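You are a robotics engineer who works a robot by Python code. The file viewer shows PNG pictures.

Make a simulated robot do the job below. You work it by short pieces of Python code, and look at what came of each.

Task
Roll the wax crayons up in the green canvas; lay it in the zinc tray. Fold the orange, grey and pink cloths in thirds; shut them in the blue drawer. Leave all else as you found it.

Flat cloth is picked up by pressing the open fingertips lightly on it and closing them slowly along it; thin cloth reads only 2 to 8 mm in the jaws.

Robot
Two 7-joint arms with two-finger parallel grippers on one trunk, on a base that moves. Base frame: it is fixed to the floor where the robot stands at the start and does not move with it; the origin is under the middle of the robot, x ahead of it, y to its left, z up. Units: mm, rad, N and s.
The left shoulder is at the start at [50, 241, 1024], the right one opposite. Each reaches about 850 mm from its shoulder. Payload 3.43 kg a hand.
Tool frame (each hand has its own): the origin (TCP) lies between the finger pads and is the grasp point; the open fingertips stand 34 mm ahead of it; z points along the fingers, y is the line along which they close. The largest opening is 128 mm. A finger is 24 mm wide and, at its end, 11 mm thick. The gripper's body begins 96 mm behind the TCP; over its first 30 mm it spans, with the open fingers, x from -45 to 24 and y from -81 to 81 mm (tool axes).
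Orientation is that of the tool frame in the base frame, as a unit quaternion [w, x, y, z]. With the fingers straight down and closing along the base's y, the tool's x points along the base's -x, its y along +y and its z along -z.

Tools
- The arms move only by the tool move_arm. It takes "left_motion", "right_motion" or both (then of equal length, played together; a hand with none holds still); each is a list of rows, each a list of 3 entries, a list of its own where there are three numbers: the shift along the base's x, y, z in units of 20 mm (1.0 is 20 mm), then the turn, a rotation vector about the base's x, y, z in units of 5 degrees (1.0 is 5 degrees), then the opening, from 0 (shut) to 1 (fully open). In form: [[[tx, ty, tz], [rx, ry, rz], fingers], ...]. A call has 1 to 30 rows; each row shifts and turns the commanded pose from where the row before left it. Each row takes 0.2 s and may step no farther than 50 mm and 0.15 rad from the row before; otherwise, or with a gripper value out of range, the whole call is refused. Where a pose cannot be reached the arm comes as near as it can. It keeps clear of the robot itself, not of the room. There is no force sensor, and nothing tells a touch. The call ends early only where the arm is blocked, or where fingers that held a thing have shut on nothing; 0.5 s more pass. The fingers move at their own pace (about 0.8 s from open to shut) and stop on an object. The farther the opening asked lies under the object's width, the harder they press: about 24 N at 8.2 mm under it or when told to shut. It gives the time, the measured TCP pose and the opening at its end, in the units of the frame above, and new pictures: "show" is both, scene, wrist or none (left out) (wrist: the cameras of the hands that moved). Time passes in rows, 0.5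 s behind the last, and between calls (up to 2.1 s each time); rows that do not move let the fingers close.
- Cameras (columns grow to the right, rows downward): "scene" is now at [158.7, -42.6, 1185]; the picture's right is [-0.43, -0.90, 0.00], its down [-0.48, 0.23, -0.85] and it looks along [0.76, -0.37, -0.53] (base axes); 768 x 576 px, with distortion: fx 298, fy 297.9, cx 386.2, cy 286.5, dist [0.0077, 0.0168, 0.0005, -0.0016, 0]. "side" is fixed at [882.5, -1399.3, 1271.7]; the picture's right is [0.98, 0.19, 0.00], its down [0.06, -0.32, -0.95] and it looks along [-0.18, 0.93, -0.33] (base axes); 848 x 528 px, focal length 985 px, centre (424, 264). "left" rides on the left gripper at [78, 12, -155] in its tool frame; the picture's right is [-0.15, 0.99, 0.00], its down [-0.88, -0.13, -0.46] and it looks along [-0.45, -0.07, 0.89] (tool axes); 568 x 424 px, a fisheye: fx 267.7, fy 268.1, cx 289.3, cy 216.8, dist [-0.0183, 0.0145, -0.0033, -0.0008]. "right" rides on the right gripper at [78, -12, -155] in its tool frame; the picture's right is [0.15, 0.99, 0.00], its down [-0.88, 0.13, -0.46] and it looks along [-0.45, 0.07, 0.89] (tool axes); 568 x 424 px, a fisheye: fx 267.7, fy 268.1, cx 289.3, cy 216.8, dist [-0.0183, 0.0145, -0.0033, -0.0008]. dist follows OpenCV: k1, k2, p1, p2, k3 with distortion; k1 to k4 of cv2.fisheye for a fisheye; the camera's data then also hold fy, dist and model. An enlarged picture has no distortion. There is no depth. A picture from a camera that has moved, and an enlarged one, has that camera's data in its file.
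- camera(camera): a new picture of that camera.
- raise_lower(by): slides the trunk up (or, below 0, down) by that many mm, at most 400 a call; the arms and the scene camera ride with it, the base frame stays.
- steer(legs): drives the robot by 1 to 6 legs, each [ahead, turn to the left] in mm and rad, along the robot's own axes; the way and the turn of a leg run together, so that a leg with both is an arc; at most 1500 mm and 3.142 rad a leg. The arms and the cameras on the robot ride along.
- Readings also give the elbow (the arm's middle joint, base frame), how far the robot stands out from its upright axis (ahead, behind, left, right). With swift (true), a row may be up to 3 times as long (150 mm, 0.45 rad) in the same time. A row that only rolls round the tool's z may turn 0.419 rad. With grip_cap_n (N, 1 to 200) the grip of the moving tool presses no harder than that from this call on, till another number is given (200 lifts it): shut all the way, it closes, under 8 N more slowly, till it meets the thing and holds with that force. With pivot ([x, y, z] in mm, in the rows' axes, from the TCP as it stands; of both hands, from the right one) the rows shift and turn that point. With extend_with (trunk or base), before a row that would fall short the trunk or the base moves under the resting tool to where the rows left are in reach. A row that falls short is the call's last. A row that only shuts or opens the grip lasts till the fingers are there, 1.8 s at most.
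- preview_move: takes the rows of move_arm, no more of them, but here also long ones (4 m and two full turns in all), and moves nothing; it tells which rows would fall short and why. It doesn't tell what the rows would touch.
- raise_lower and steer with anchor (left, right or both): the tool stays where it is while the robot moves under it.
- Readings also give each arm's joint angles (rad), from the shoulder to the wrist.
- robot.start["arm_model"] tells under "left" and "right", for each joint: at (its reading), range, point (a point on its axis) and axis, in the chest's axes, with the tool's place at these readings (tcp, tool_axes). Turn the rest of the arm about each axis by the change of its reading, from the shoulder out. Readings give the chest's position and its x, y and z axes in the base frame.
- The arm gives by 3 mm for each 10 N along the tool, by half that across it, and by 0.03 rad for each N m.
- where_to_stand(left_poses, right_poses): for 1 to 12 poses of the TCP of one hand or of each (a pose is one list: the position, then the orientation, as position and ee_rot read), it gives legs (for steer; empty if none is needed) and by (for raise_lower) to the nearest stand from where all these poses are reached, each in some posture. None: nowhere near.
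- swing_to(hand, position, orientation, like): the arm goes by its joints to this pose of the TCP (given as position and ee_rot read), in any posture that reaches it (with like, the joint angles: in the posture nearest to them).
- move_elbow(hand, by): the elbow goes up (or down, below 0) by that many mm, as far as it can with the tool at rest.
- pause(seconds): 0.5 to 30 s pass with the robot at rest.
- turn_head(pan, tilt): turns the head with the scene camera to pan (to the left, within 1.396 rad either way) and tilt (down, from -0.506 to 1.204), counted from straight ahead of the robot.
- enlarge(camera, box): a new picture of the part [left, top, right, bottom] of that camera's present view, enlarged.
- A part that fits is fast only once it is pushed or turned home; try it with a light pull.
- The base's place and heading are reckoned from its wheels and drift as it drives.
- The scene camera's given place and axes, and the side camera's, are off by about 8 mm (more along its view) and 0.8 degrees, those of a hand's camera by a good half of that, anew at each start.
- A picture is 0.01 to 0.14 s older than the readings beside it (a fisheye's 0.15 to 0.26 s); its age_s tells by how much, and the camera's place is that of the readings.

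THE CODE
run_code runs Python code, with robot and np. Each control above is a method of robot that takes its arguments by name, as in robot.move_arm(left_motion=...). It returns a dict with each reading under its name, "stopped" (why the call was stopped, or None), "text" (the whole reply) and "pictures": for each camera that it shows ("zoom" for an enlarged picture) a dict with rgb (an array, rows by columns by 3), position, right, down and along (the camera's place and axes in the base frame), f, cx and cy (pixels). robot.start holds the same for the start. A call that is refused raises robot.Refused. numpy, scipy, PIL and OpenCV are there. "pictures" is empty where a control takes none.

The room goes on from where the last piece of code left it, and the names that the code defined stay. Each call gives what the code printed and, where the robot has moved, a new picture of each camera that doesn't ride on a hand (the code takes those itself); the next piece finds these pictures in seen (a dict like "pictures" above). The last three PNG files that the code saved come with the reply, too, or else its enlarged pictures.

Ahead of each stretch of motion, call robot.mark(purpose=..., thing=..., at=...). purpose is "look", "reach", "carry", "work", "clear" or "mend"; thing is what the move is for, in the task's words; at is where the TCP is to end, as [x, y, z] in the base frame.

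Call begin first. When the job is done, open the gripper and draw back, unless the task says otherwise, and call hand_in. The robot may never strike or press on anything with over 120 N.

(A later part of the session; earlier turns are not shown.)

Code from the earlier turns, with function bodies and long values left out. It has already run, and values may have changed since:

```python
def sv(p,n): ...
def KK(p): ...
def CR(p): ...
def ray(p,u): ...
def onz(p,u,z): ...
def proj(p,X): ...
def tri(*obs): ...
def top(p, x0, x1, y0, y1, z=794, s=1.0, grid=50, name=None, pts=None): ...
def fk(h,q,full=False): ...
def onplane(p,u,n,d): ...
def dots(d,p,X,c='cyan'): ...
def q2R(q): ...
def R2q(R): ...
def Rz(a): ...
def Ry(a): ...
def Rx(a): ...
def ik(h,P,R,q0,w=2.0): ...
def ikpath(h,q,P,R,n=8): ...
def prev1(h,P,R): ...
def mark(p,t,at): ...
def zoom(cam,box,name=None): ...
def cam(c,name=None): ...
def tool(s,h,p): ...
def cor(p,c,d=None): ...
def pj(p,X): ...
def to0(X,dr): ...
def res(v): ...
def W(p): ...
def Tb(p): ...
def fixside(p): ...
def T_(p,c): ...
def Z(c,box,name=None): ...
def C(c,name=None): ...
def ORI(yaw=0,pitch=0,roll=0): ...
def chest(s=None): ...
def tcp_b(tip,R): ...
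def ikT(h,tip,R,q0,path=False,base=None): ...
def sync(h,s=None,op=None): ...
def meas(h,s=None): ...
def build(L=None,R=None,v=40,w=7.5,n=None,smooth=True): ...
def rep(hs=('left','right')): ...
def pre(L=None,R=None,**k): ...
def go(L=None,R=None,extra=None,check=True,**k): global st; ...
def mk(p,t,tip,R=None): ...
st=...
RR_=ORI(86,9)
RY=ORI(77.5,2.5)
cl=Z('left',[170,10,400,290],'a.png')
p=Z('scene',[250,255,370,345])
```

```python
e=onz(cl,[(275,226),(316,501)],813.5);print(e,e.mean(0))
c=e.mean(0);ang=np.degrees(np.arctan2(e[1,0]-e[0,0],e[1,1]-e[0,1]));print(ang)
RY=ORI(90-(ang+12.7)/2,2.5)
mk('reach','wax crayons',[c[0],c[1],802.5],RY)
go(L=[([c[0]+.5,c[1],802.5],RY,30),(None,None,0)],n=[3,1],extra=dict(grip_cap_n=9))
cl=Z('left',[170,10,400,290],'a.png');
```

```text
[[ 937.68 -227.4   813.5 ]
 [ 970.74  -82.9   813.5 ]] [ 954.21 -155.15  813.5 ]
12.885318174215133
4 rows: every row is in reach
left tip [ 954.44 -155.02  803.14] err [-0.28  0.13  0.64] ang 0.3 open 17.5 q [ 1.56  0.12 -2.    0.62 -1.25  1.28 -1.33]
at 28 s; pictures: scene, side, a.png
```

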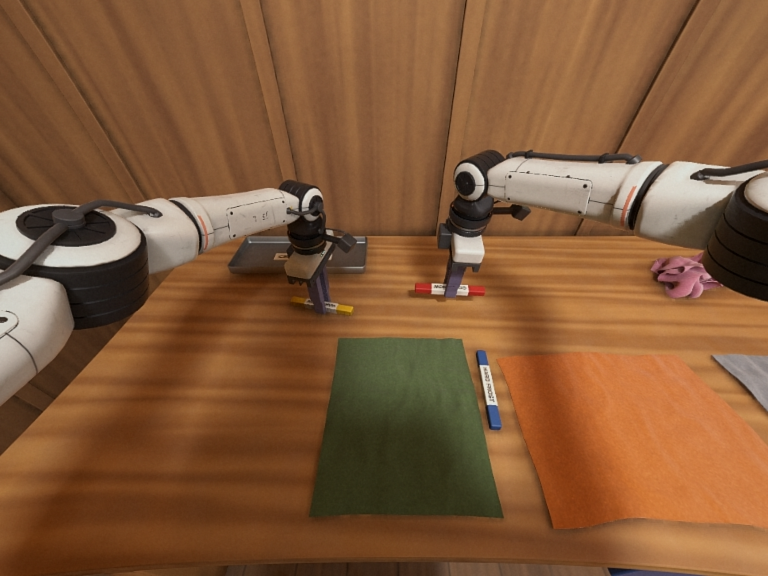

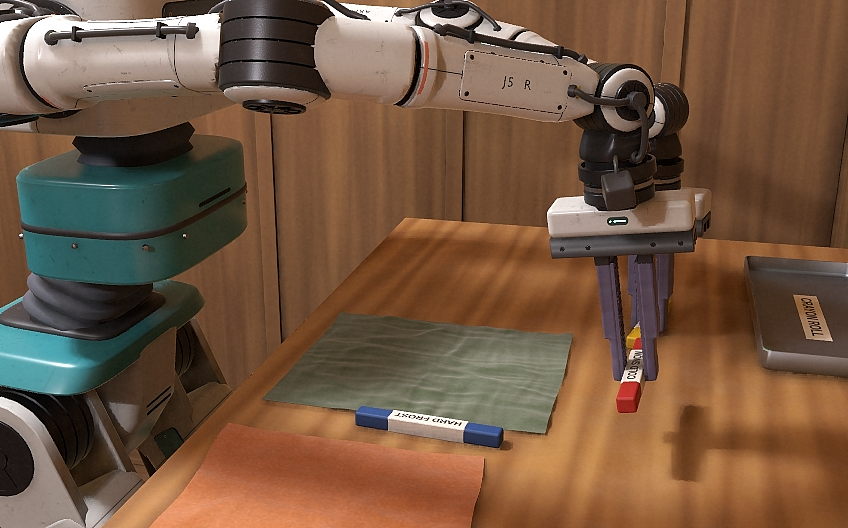

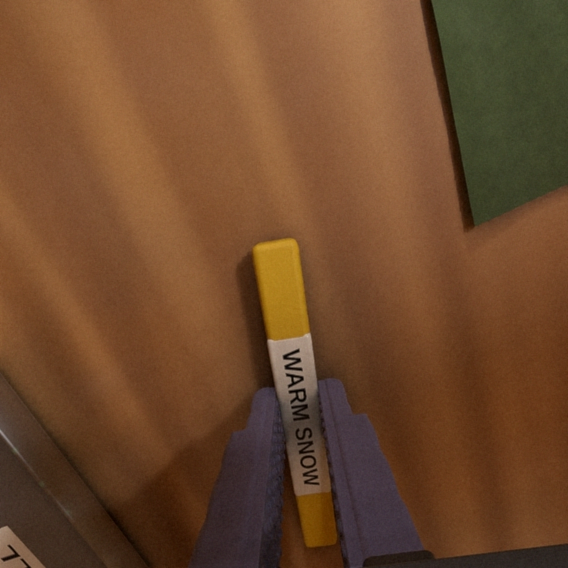

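```python
V=ORI(90)
mk('carry','wax crayons',[768,-332,805.5],V)
go(L=[([948,-160,835],None,None),([775,-326,835],V,None),([768,-332,805.5],V,None)],
   R=[([935,-470,865],None,None),([800,-590,865],ORI(90,15),None),([780,-590,865],ORI(90,18),None)],n=[2,7,3])
mk('clear','wax crayons',[770,-100,870],V)
go(L=[(None,None,28),([768,-332,845],None,30),([775,-110,875],None,34)],n=[1,2,6])
cr=Z('right',[100,40,500,320],'b.png')
p=Z('scene',[300,320,520,485]);top(p,650,900,-520,-180,z=816,s=3,grid=20,name='c.png');
Z('side',[300,280,600,467],'a.png');
```

```text
12 rows: every row is in reach
left tip [ 768.09 -331.82  805.8 ] err [0.09 0.18 0.3 ] ang 0.3 open 17.5 q [ 1.73  0.03 -2.04  1.38 -1.31  1.16 -0.3 ]
right tip [ 779.63 -589.65  865.22] err [-0.37  0.35  0.22] ang 0.4 open 17.3 q [ 1.92  1.09 -2.09  2.08  1.34 -1.14 -0.54]
11 rows: every row is in reach
left tip [ 774.7 -110.   875.1] err [-0.3 -0.   0.1] ang 0.2 open 34.5 q [ 1.95  0.68 -2.1   1.78 -1.33  1.24 -0.58]
at 34 s; pictures: scene, side, b.png, c.png, a.png
```

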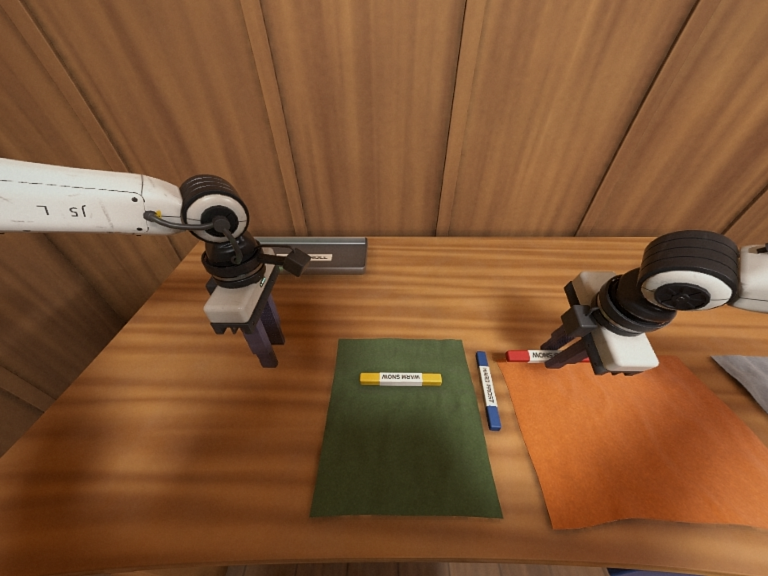

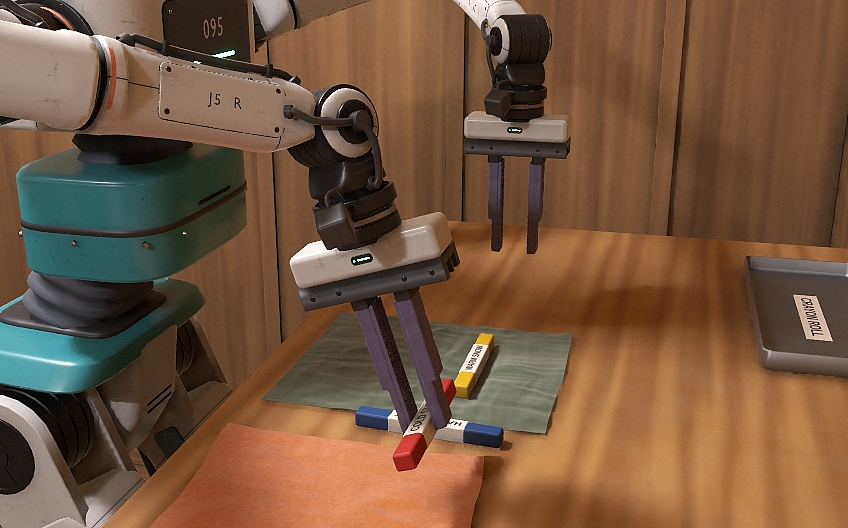

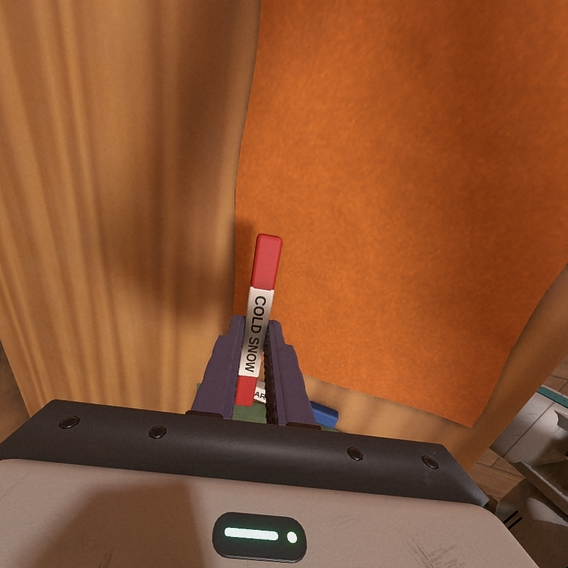

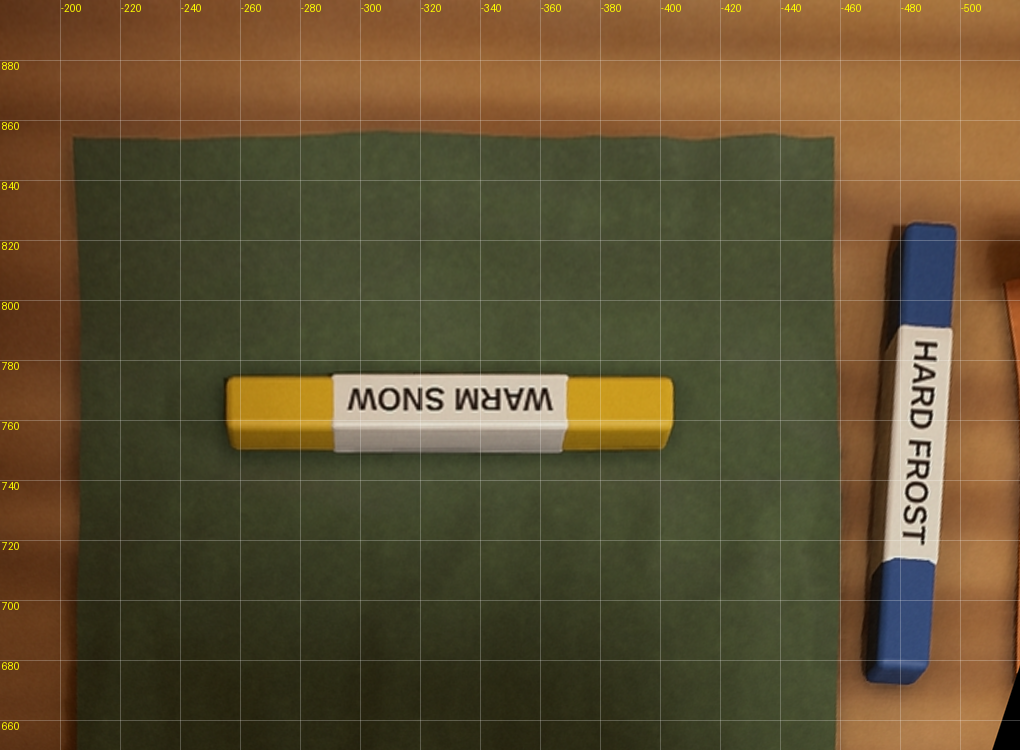

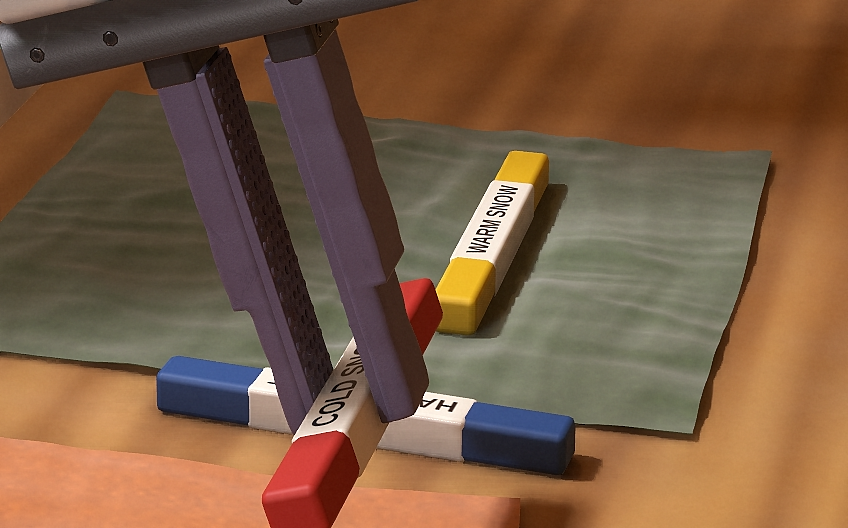

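```python
R20=ORI(90,20)
mk('carry','wax crayons',[746.3,-329,814],R20)
go(R=[([742,-340,845],R20,None),([746.3,-329,814],R20,None)],n=[7,4])
RB=ORI(-3.5)
mk('reach','wax crayons',[754.5,-486.5,835],RB)
go(R=[(None,None,25),([738,-329,848],None,30),([754.5,-486.5,838],RB,32)],n=[1,2,None])
cr=Z('right',[170,10,400,290],'b.png')
p=Z('scene',[300,320,520,485]);top(p,650,900,-520,-180,z=815.5,s=3,grid=20,name='c.png');
```

```text
13 rows: every row is in reach
right tip [ 746.31 -328.56  813.81] err [ 0.01  0.44 -0.19] ang 0.5 open 17.3 q [ 1.7   0.26 -1.98  1.96  1.18 -1.22  0.23]
16 rows: every row is in reach
right tip [ 754.6  -486.84  837.5 ] err [ 0.1  -0.34 -0.5 ] ang 0.5 open 30.4 q [ 1.67  0.73 -1.84  1.84  1.58 -1.35  1.16]
at 41 s; pictures: scene, side, b.png, c.png
```

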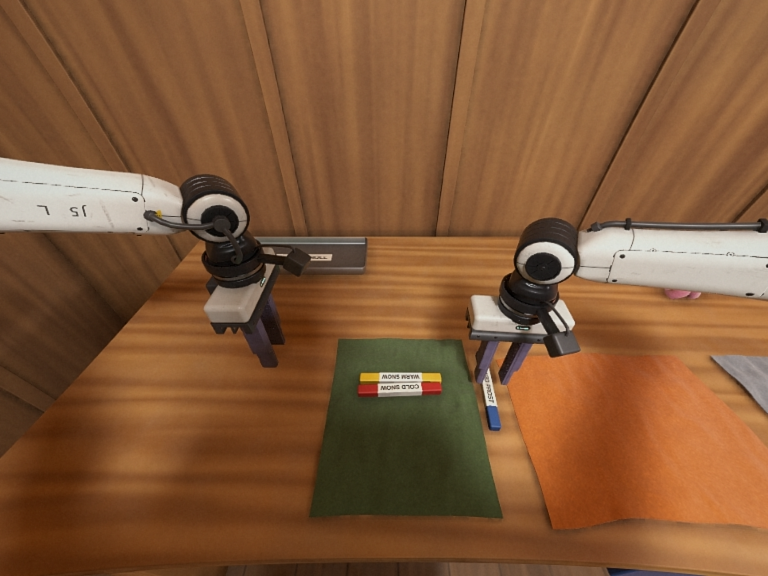

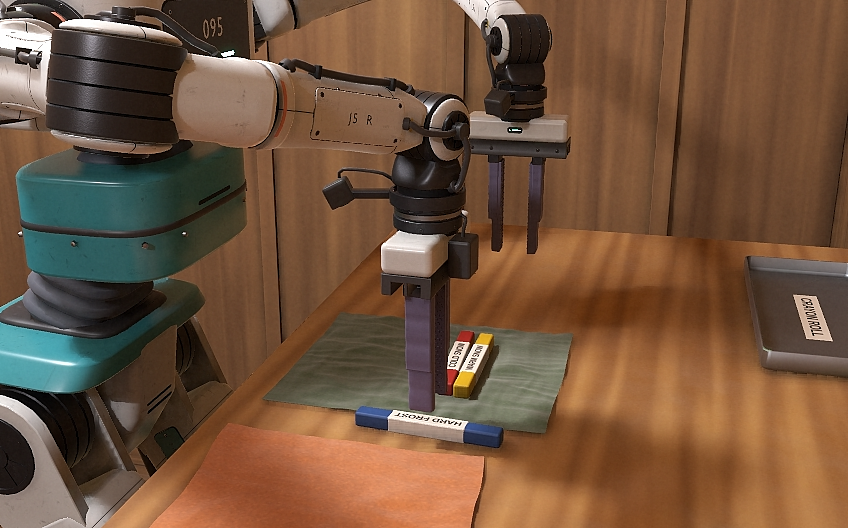

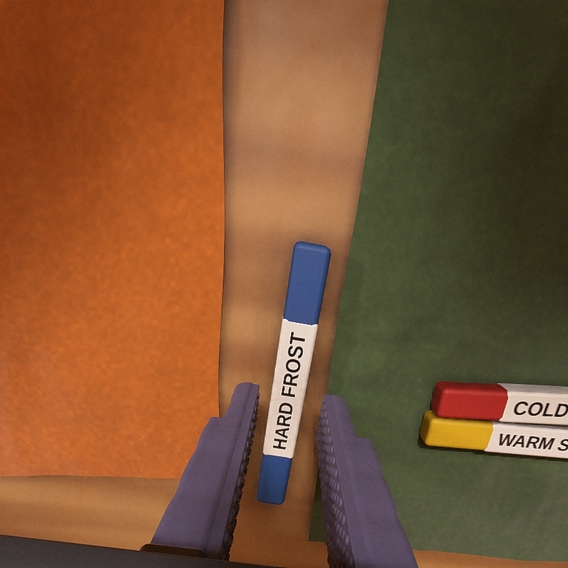

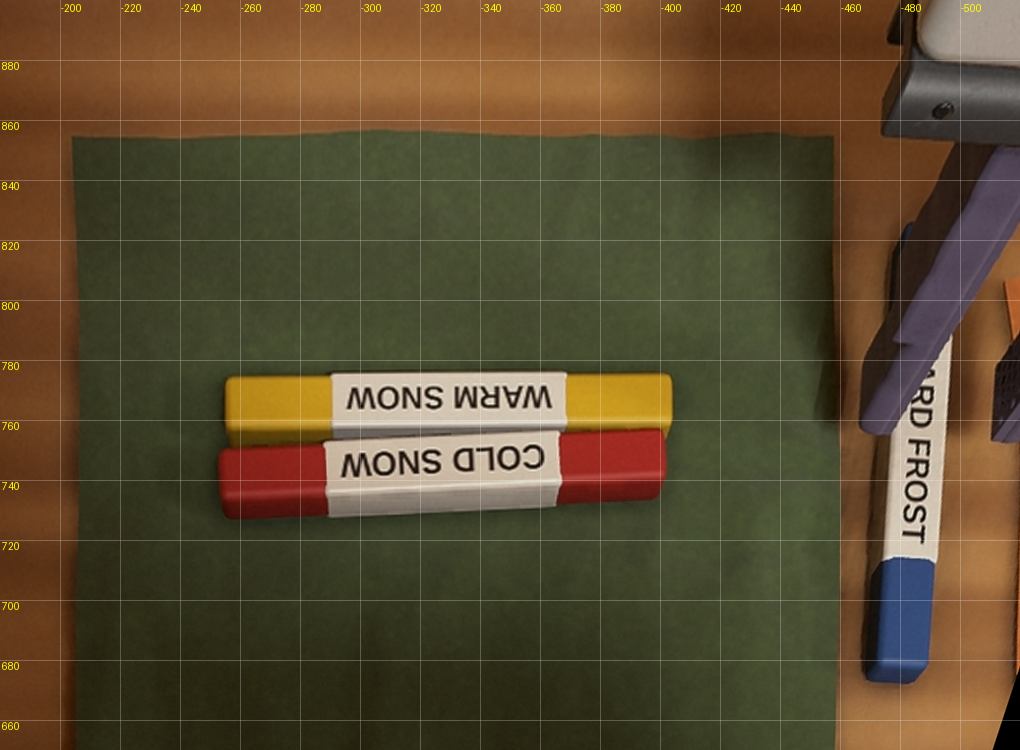

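```python
e=onz(cr,[(313,243),(270,502)],813.5);c=e.mean(0);ang=np.degrees(np.arctan2(e[1,1]-e[0,1],e[1,0]-e[0,0]));print(e,c,ang)
RB=ORI((ang-3.5)/2)
mk('reach','wax crayons',[c[0],c[1],803.5],RB)
go(R=[([c[0],c[1],803.5],RB,30),(None,None,0)],n=[3,1],extra=dict(grip_cap_n=9))
assert 14<st['right_opening']<20
V1=ORI(91)
mk('carry','wax crayons',[757,-330,821],V1)
go(R=[([c[0],c[1]+3,848],ORI(0),None),([757,-332,850],V1,None),([757,-330,821],V1,None)],n=[3,None,3])
Z('side',[350,280,590,430],'a.png');cr=Z('right',[170,40,400,290],'b.png');
```

```text
[[ 679.12 -482.42  813.5 ]
 [ 826.4  -493.74  813.5 ]] [ 752.76 -488.08  813.5 ] -4.392368945007087
4 rows: every row is in reach
right tip [ 752.51 -488.22  803.4 ] err [-0.25 -0.14 -0.1 ] ang 0.4 open 17.5 q [ 1.61  0.72 -1.89  1.83  1.52 -1.28  1.18]
19 rows: every row is in reach
right tip [ 756.23 -329.91  820.9 ] err [-0.77  0.09 -0.1 ] ang 0.3 open 17.5 q [ 1.59  0.27 -1.8   1.59  1.59 -1.35 -0.28]
at 49 s; pictures: scene, side, a.png, b.png
```

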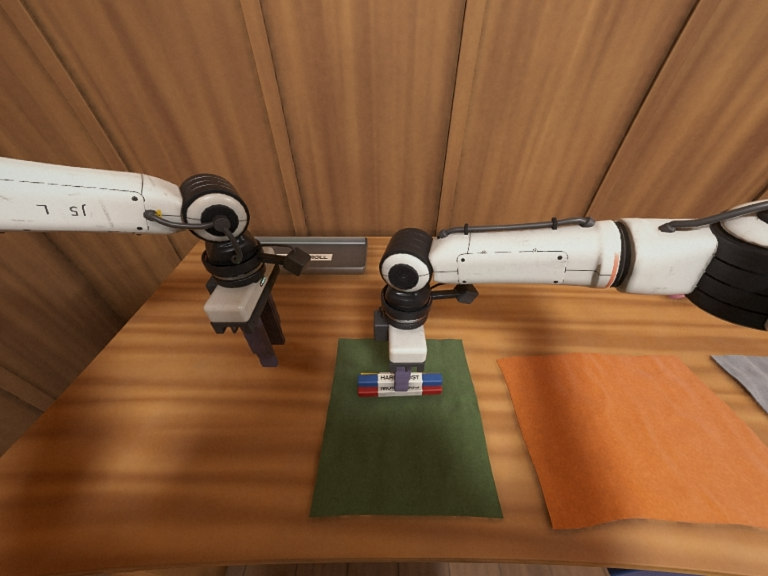

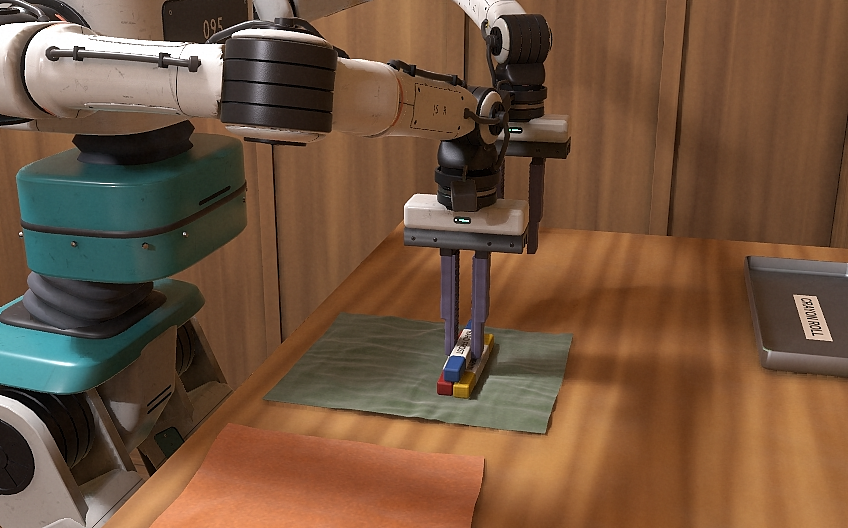

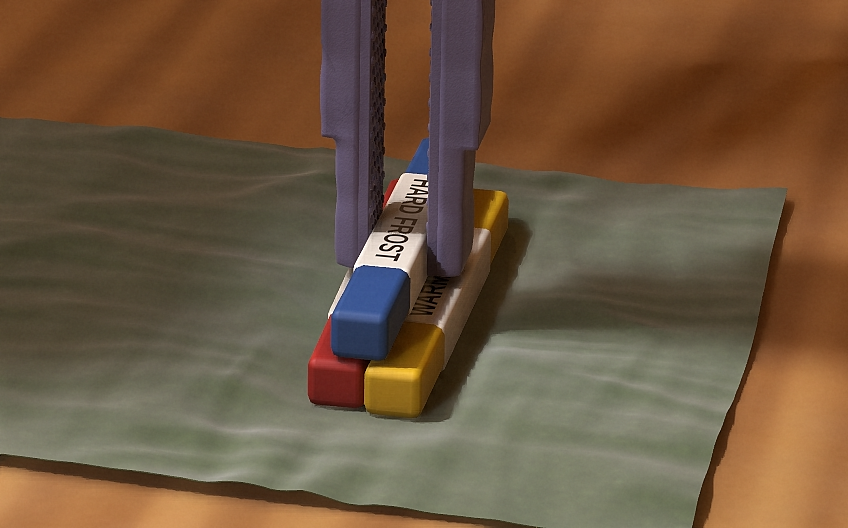

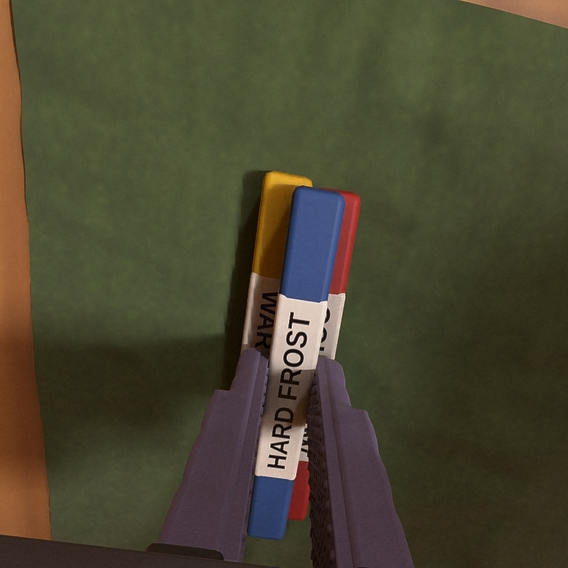

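```python
vl,vr=-237,-427
mk('clear','wax crayons',[757,-332,852],V)
go(R=[(None,None,30)],n=[1],check=False)
mk('reach','green canvas',[846,vr,798],V)
go(L=[([785,-120,870],V,32),([835,-205,845],V,32),([846,vl,812],V,32),([846,vl,798],V,32)],
   R=[([760,-335,852],V,32),([835,-420,845],V,32),([846,vr,812],V,32),([846,vr,798],V,32)],n=[2,4,3,3],extra=dict(grip_cap_n=200))
Z('side',[440,280,640,460],'a.png');Z('right',[170,80,400,290],'b.png');Z('left',[170,80,400,290],'c.png');
```

```text
right tip [ 756.22 -329.81  821.1 ] err [-0.78  0.19  0.1 ] ang 0.3 open 29.6 q [ 1.59  0.27 -1.8   1.59  1.59 -1.35 -0.28]
12 rows: every row is in reach
left tip [ 846.23 -237.2   800.4 ] err [ 0.23 -0.2   2.4 ] ang 0.3 open 31.5 q [ 1.67  0.2  -2.03  1.22 -1.32  1.2  -0.61]
right tip [ 846.03 -426.57  801.8 ] err [0.03 0.43 3.8 ] ang 0.2 open 32.0 q [ 1.54  0.39 -1.79  1.31  1.6  -1.34 -0.66]
at 53 s; pictures: scene, side, a.png, b.png, c.png
```

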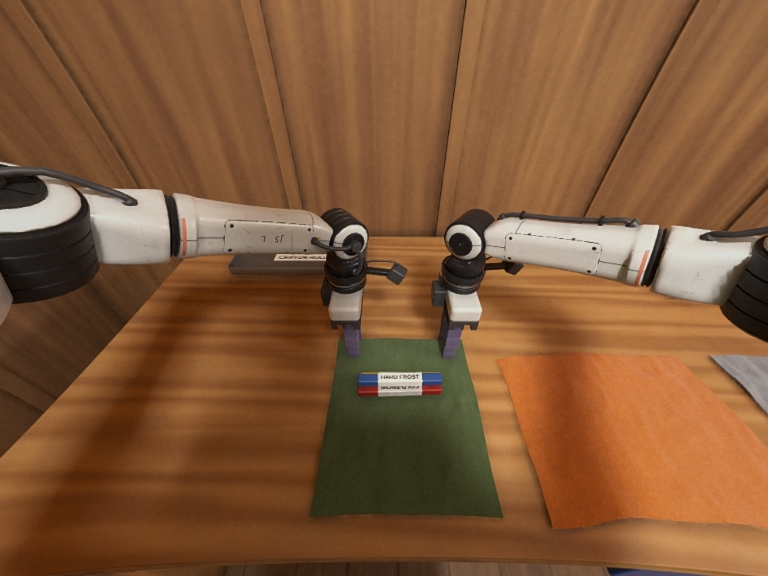

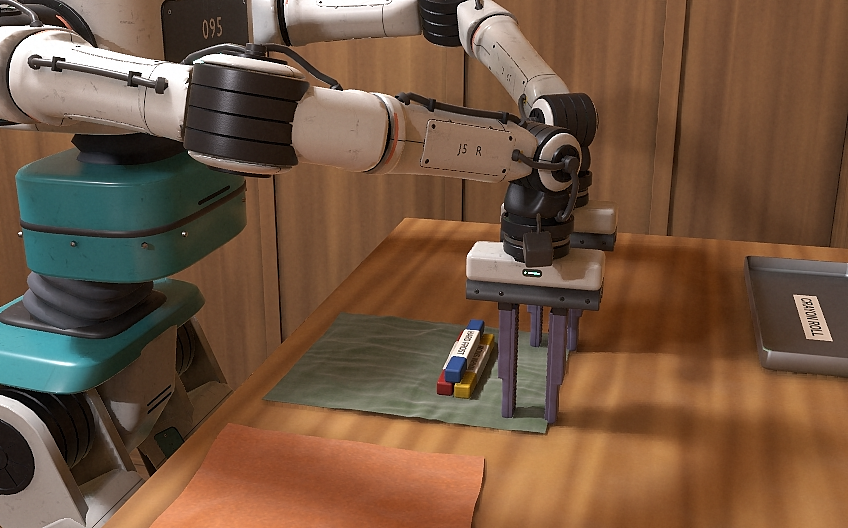

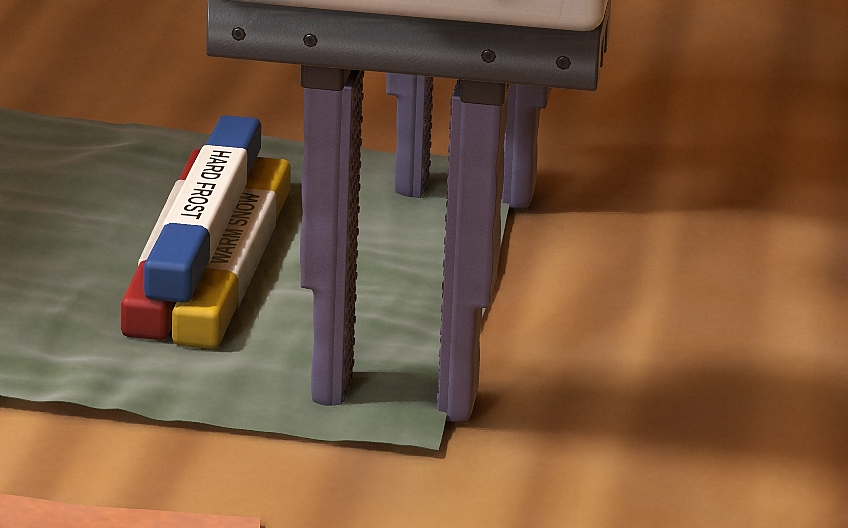

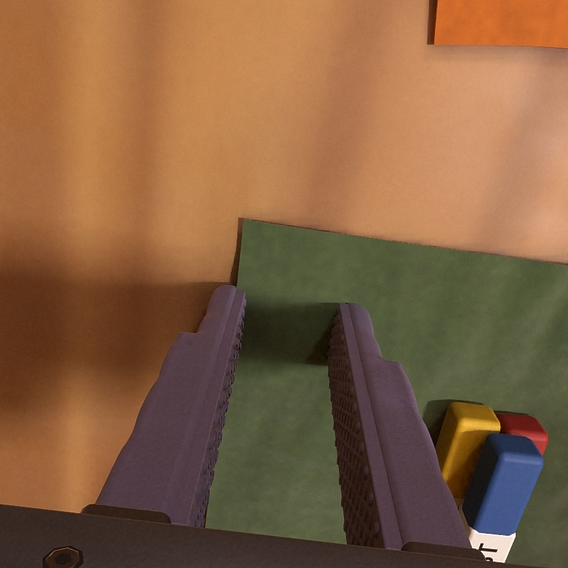

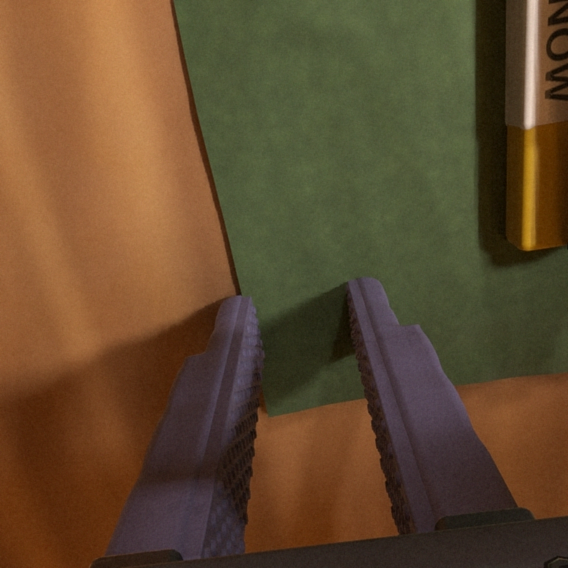

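```python
mk('work','green canvas',[832,vr,799],V)
go(L=[([833,vl,798.3],V,0),(None,None,0)],R=[([833,vr,799.6],V,0),(None,None,0)],n=[6,2],smooth=False)
Z('side',[440,280,640,460],'a.png');Z('right',[170,80,400,290],'b.png');Z('left',[170,80,400,290],'c.png');
```

```text
8 rows: every row is in reach
left tip [ 833.93 -237.71  800.4 ] err [ 0.93 -0.71  2.1 ] ang 0.3 open 1.9 q [ 1.7   0.22 -2.06  1.3  -1.31  1.16 -0.57]
right tip [ 833.17 -426.68  801.8 ] err [0.17 0.32 2.2 ] ang 0.5 open 1.9 q [ 1.54  0.43 -1.79  1.39  1.59 -1.33 -0.62]
at 55 s; pictures: scene, side, a.png, b.png, c.png
```

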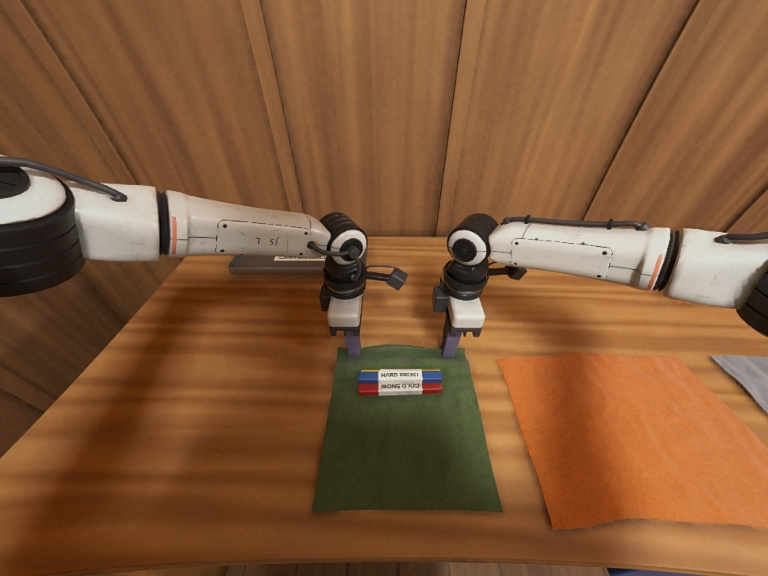

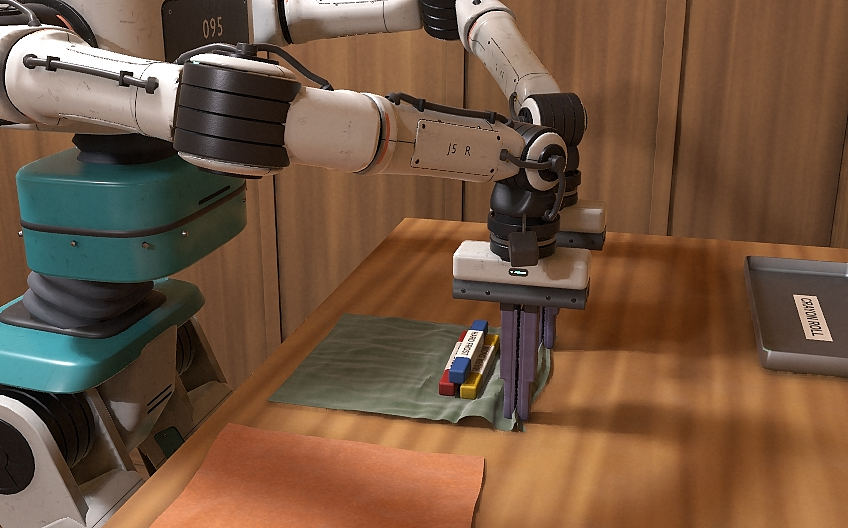

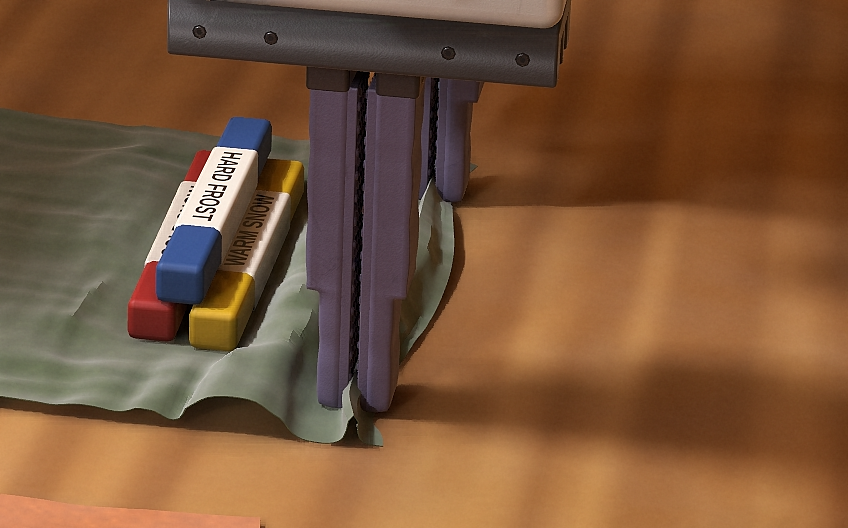

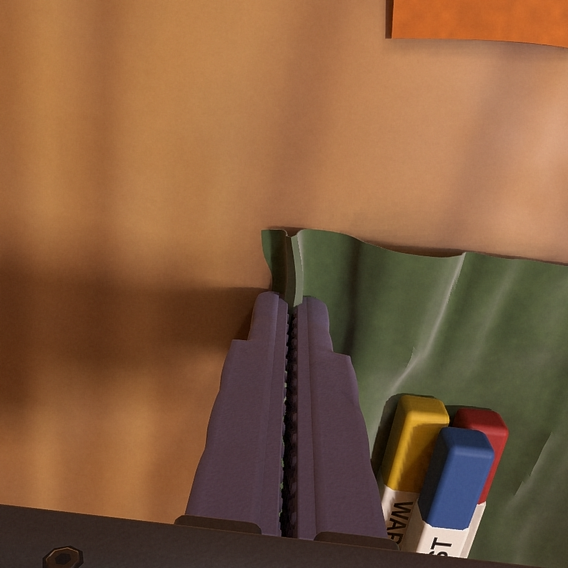

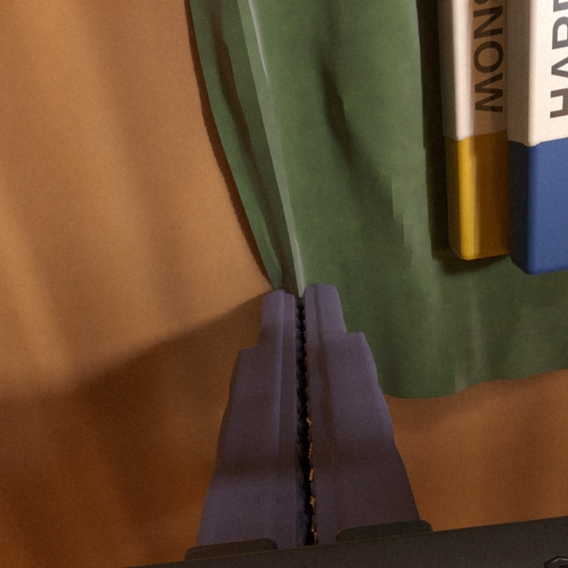

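```python
p=Z('scene',[300,320,520,485]);top(p,650,900,-520,-180,z=815.5,s=3,grid=20,name='c.png');
zs=Z('side',[420,330,560,440],'a.png')
top(C('scene'),520,900,-520,-180,z=801,s=2,grid=20,name='b.png');
```

```text
at 55 s; pictures: c.png, a.png, b.png
```

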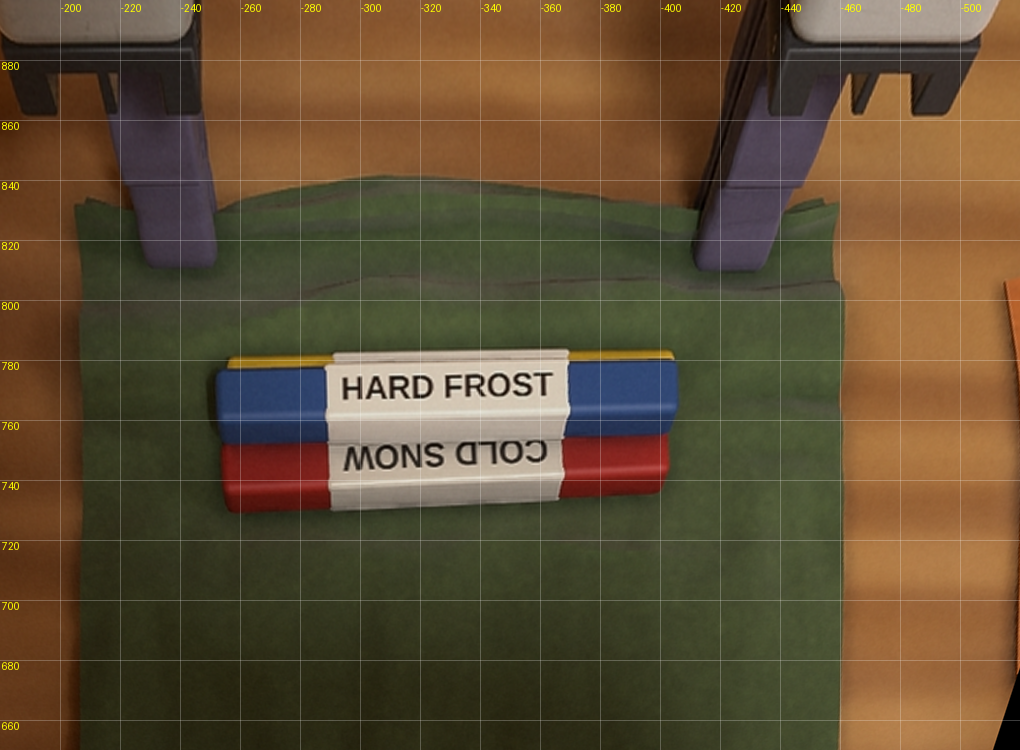

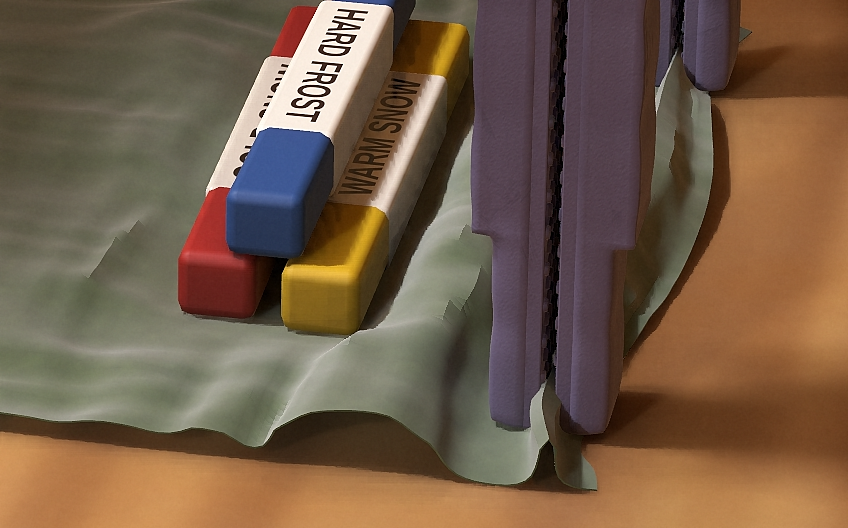

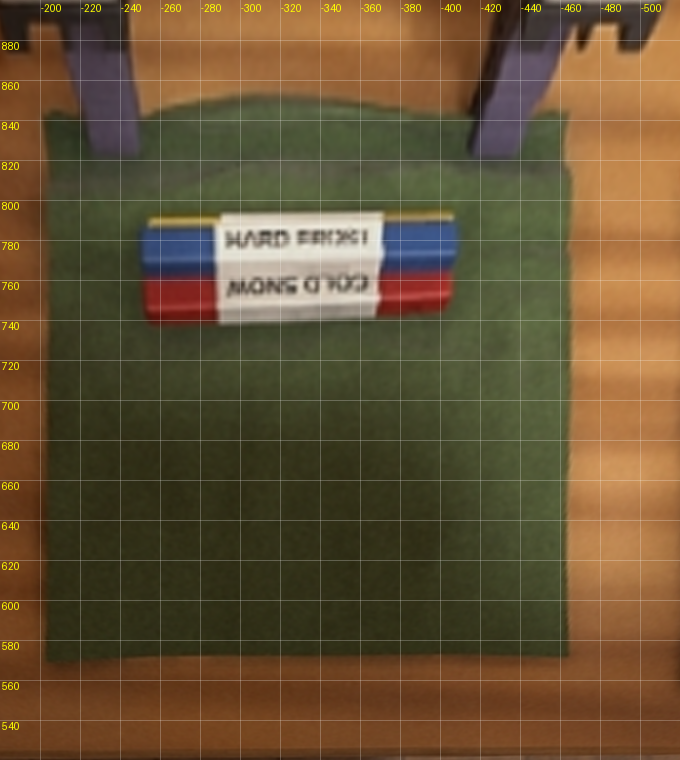

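```python
def both(pts,vl,vr,dz=0):
    return dict(L=[([u,vl,z],ORI(90,p),o) for u,z,p,o in pts],R=[([u,vr,z+dz],ORI(90,p),o) for u,z,p,o in pts])
mk('work','green canvas',[746,vr,832],ORI(90,38))
go(**both([(828,826,0,0),(806,847,8,0),(780,853,18,0),(758,846,30,0),(746,833,38,0)],-235,-428),n=[3,2,2,2,2])
Z('side',[380,290,580,440],'a.png');Z('right',[170,80,400,290],'b.png');Z('left',[170,40,400,290],'c.png');
```

```text
11 rows: every row is in reach
left tip [ 745.55 -236.11  833.01] err [-0.45 -1.11  0.01] ang 0.4 open 1.9 q [ 1.9   0.2  -2.27  2.25 -2.35  1.25  0.74]
right tip [ 745.52 -428.03  832.74] err [-0.48 -0.03 -0.26] ang 0.7 open 1.9 q [ 1.58  0.62 -2.03  2.36  0.59 -1.44  0.36]
at 58 s; pictures: scene, side, a.png, b.png, c.png
```

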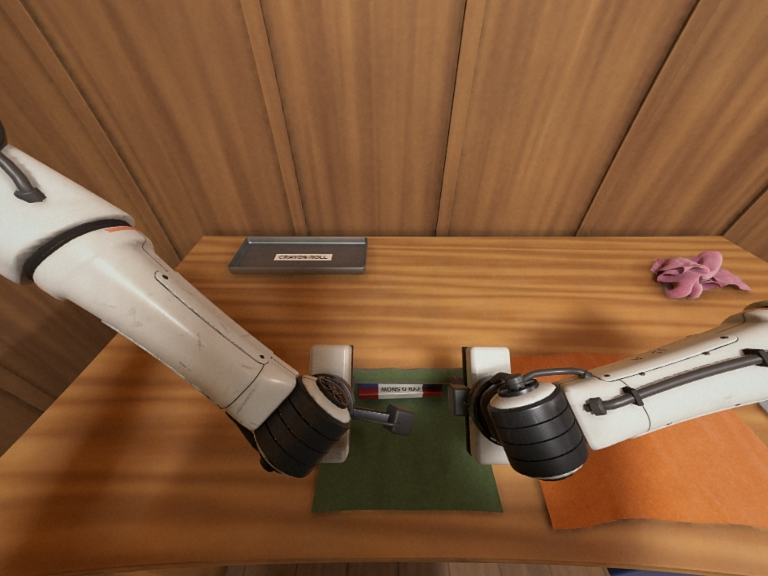

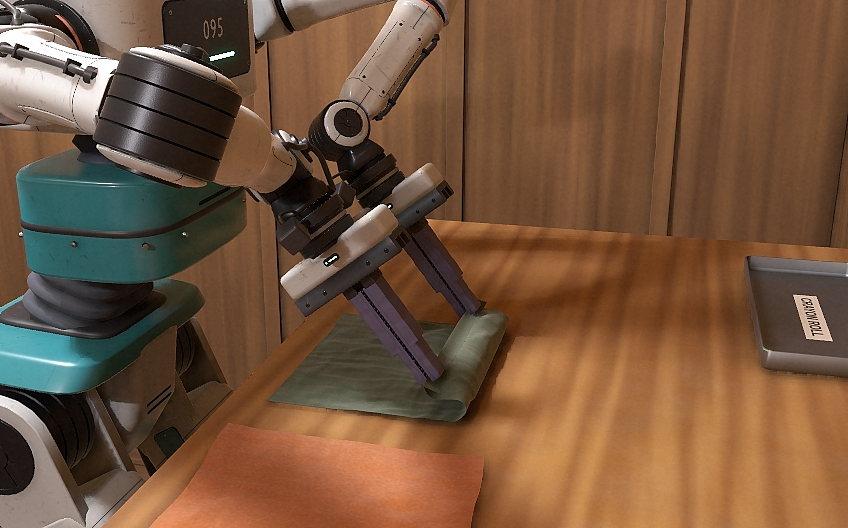

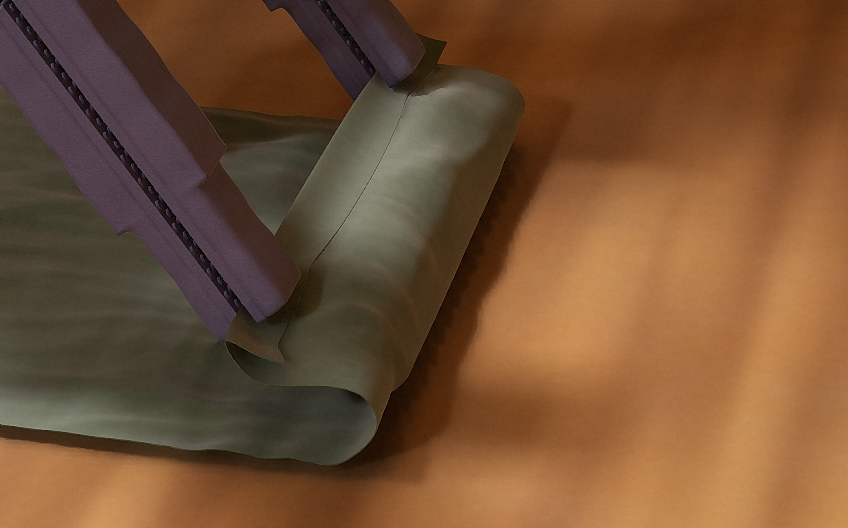

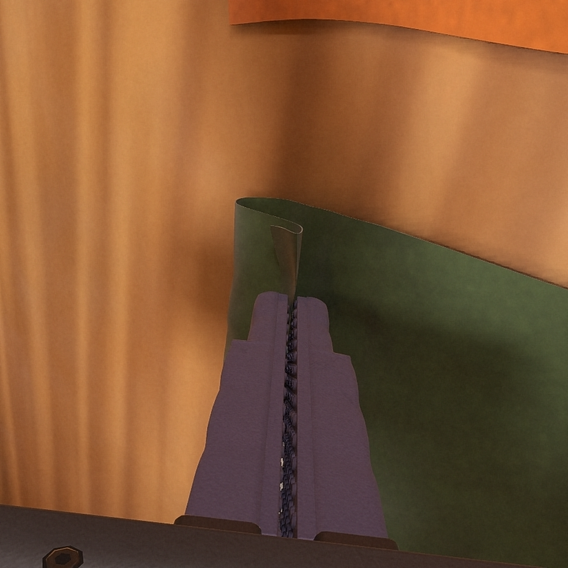

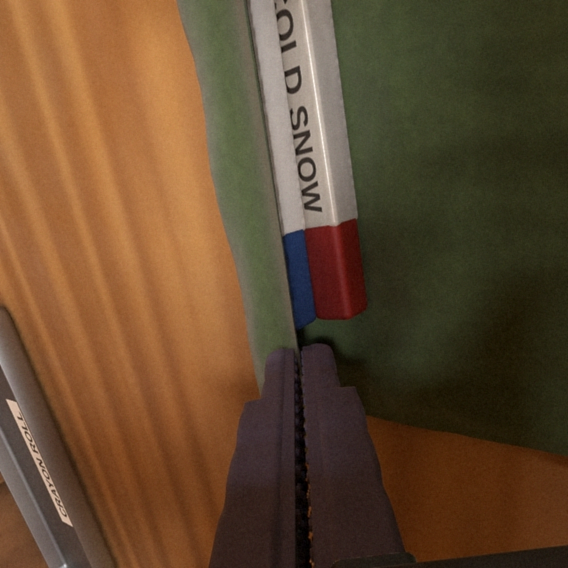

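```python
mk('work','green canvas',[740,vr,825],ORI(90,38))
go(**both([(740,825,38,0),(738,826,36,22)],-235,-428),n=[2,2])
Z('side',[380,290,580,440],'b.png')
mk('clear','green canvas',[700,vr,865],ORI(90,15))
go(**both([(720,842,28,24),(695,868,12,28)],-235,-428),n=[2,3])
Z('side',[380,290,580,440],'a.png');Z('scene',[300,320,520,485],'c.png');
```

```text
4 rows: every row is in reach
left tip [ 737.99 -235.43  826.44] err [-0.01 -0.43  0.44] ang 0.2 open 21.8 q [ 1.9   0.19 -2.28  2.25 -2.32  1.23  0.74]
right tip [ 737.74 -428.11  825.59] err [-0.26 -0.11 -0.41] ang 0.1 open 21.8 q [ 1.57  0.61 -2.02  2.35  0.62 -1.44  0.36]
5 rows: every row is in reach
left tip [ 695.19 -235.37  868.64] err [ 0.19 -0.37  0.64] ang 0.1 open 27.9 q [ 2.05  0.35 -2.11  2.14 -1.59  1.06  0.16]
right tip [ 694.52 -428.1   868.16] err [-0.48 -0.1   0.16] ang 0.5 open 27.9 q [ 1.73  0.67 -1.82  2.24  1.37 -1.37  0.01]
at 62 s; pictures: scene, side, b.png, a.png, c.png
```

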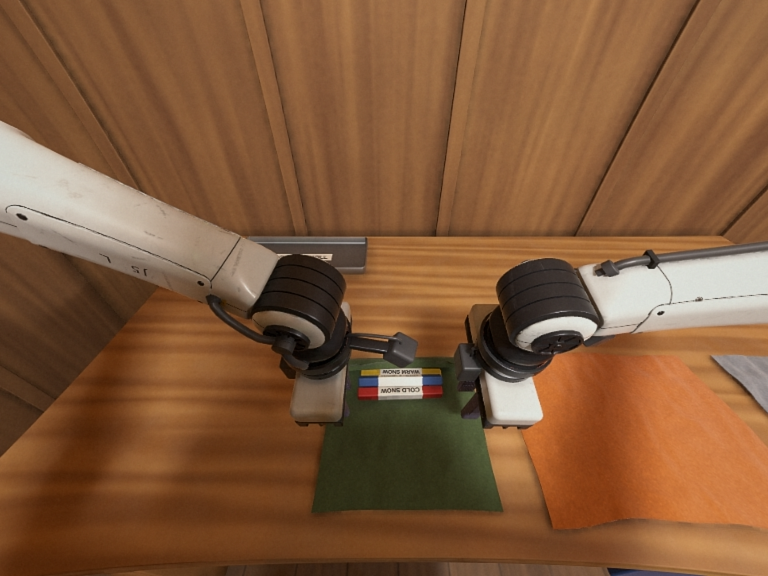

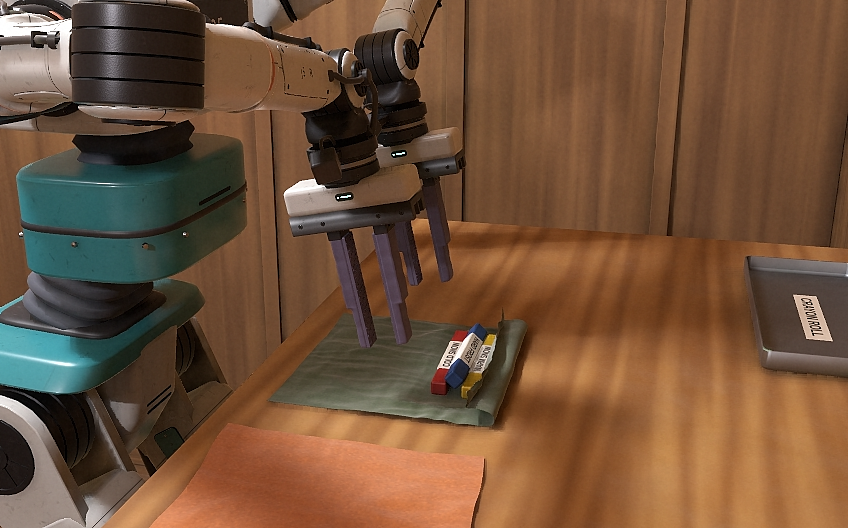

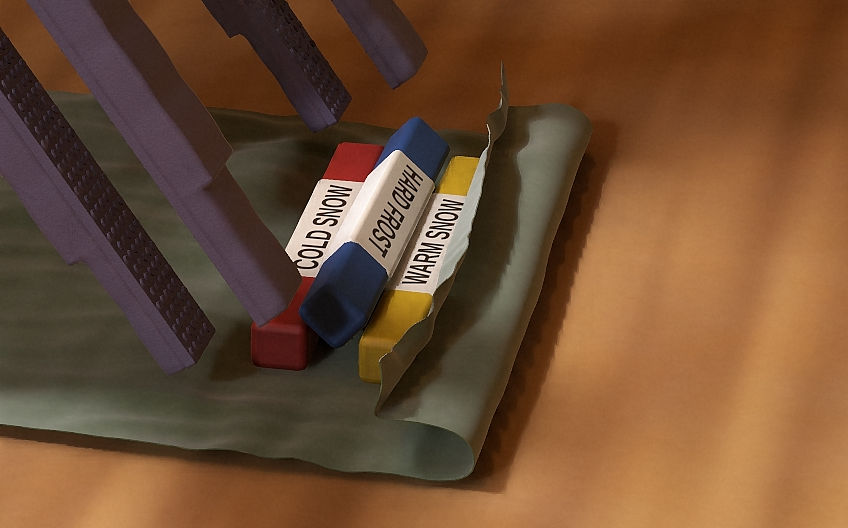

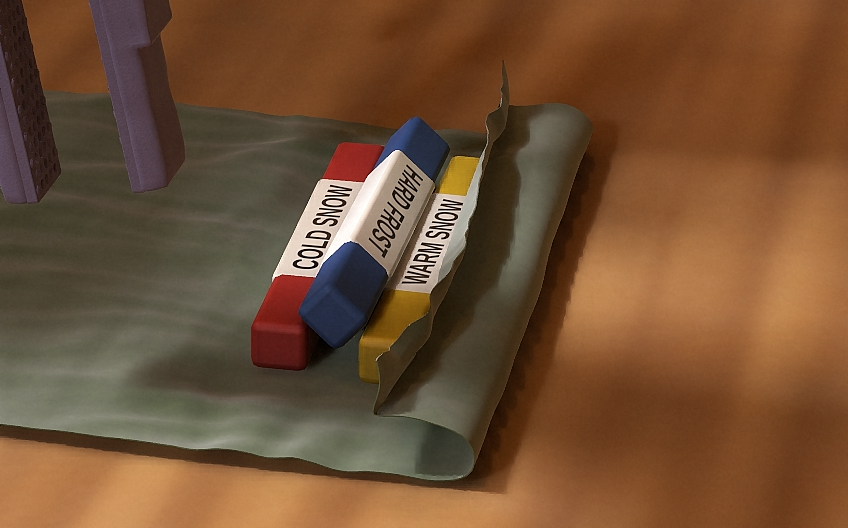

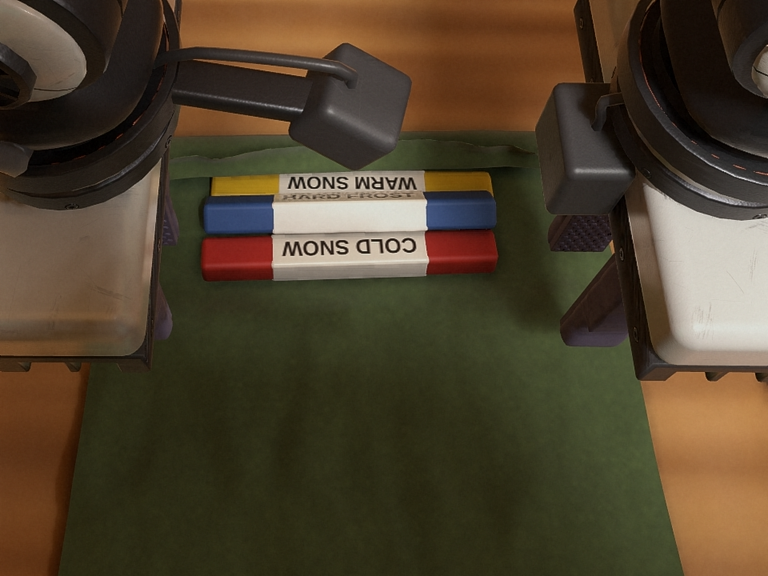

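```python
zs=Z('side',[380,290,580,440])
print('right end',onplane(zs,[(378,358),(377,413),(472,455),(440,480),(430,420)],[0,1,0],-462))
print('left end',onplane(zs,[(503,62),(590,122)],[0,1,0],-202))
print('crayon ends',onplane(zs,[(251,345),(305,350),(300,312),(338,348),(360,360),(328,276)],[0,1,0],-404))
cr=Z('right',[80,60,400,300],'a.png');cl=Z('left',[80,20,400,300],'b.png')
```

```text
right end [[ 786.76 -462.    836.27]
 [ 786.72 -462.    818.94]
 [ 814.47 -462.    809.2 ]
 [ 805.39 -462.    800.05]
 [ 802.12 -462.    818.68]]
left end [[ 776.47 -202.    827.75]
 [ 808.15 -202.    808.08]]
crayon ends [[ 735.15 -404.    806.93]
 [ 752.08 -404.    807.3 ]
 [ 750.43 -404.    819.8 ]
 [ 762.34 -404.    809.21]
 [ 769.21 -404.    806.03]
 [ 759.01 -404.    832.73]]
at 62 s; pictures: a.png, b.png
```

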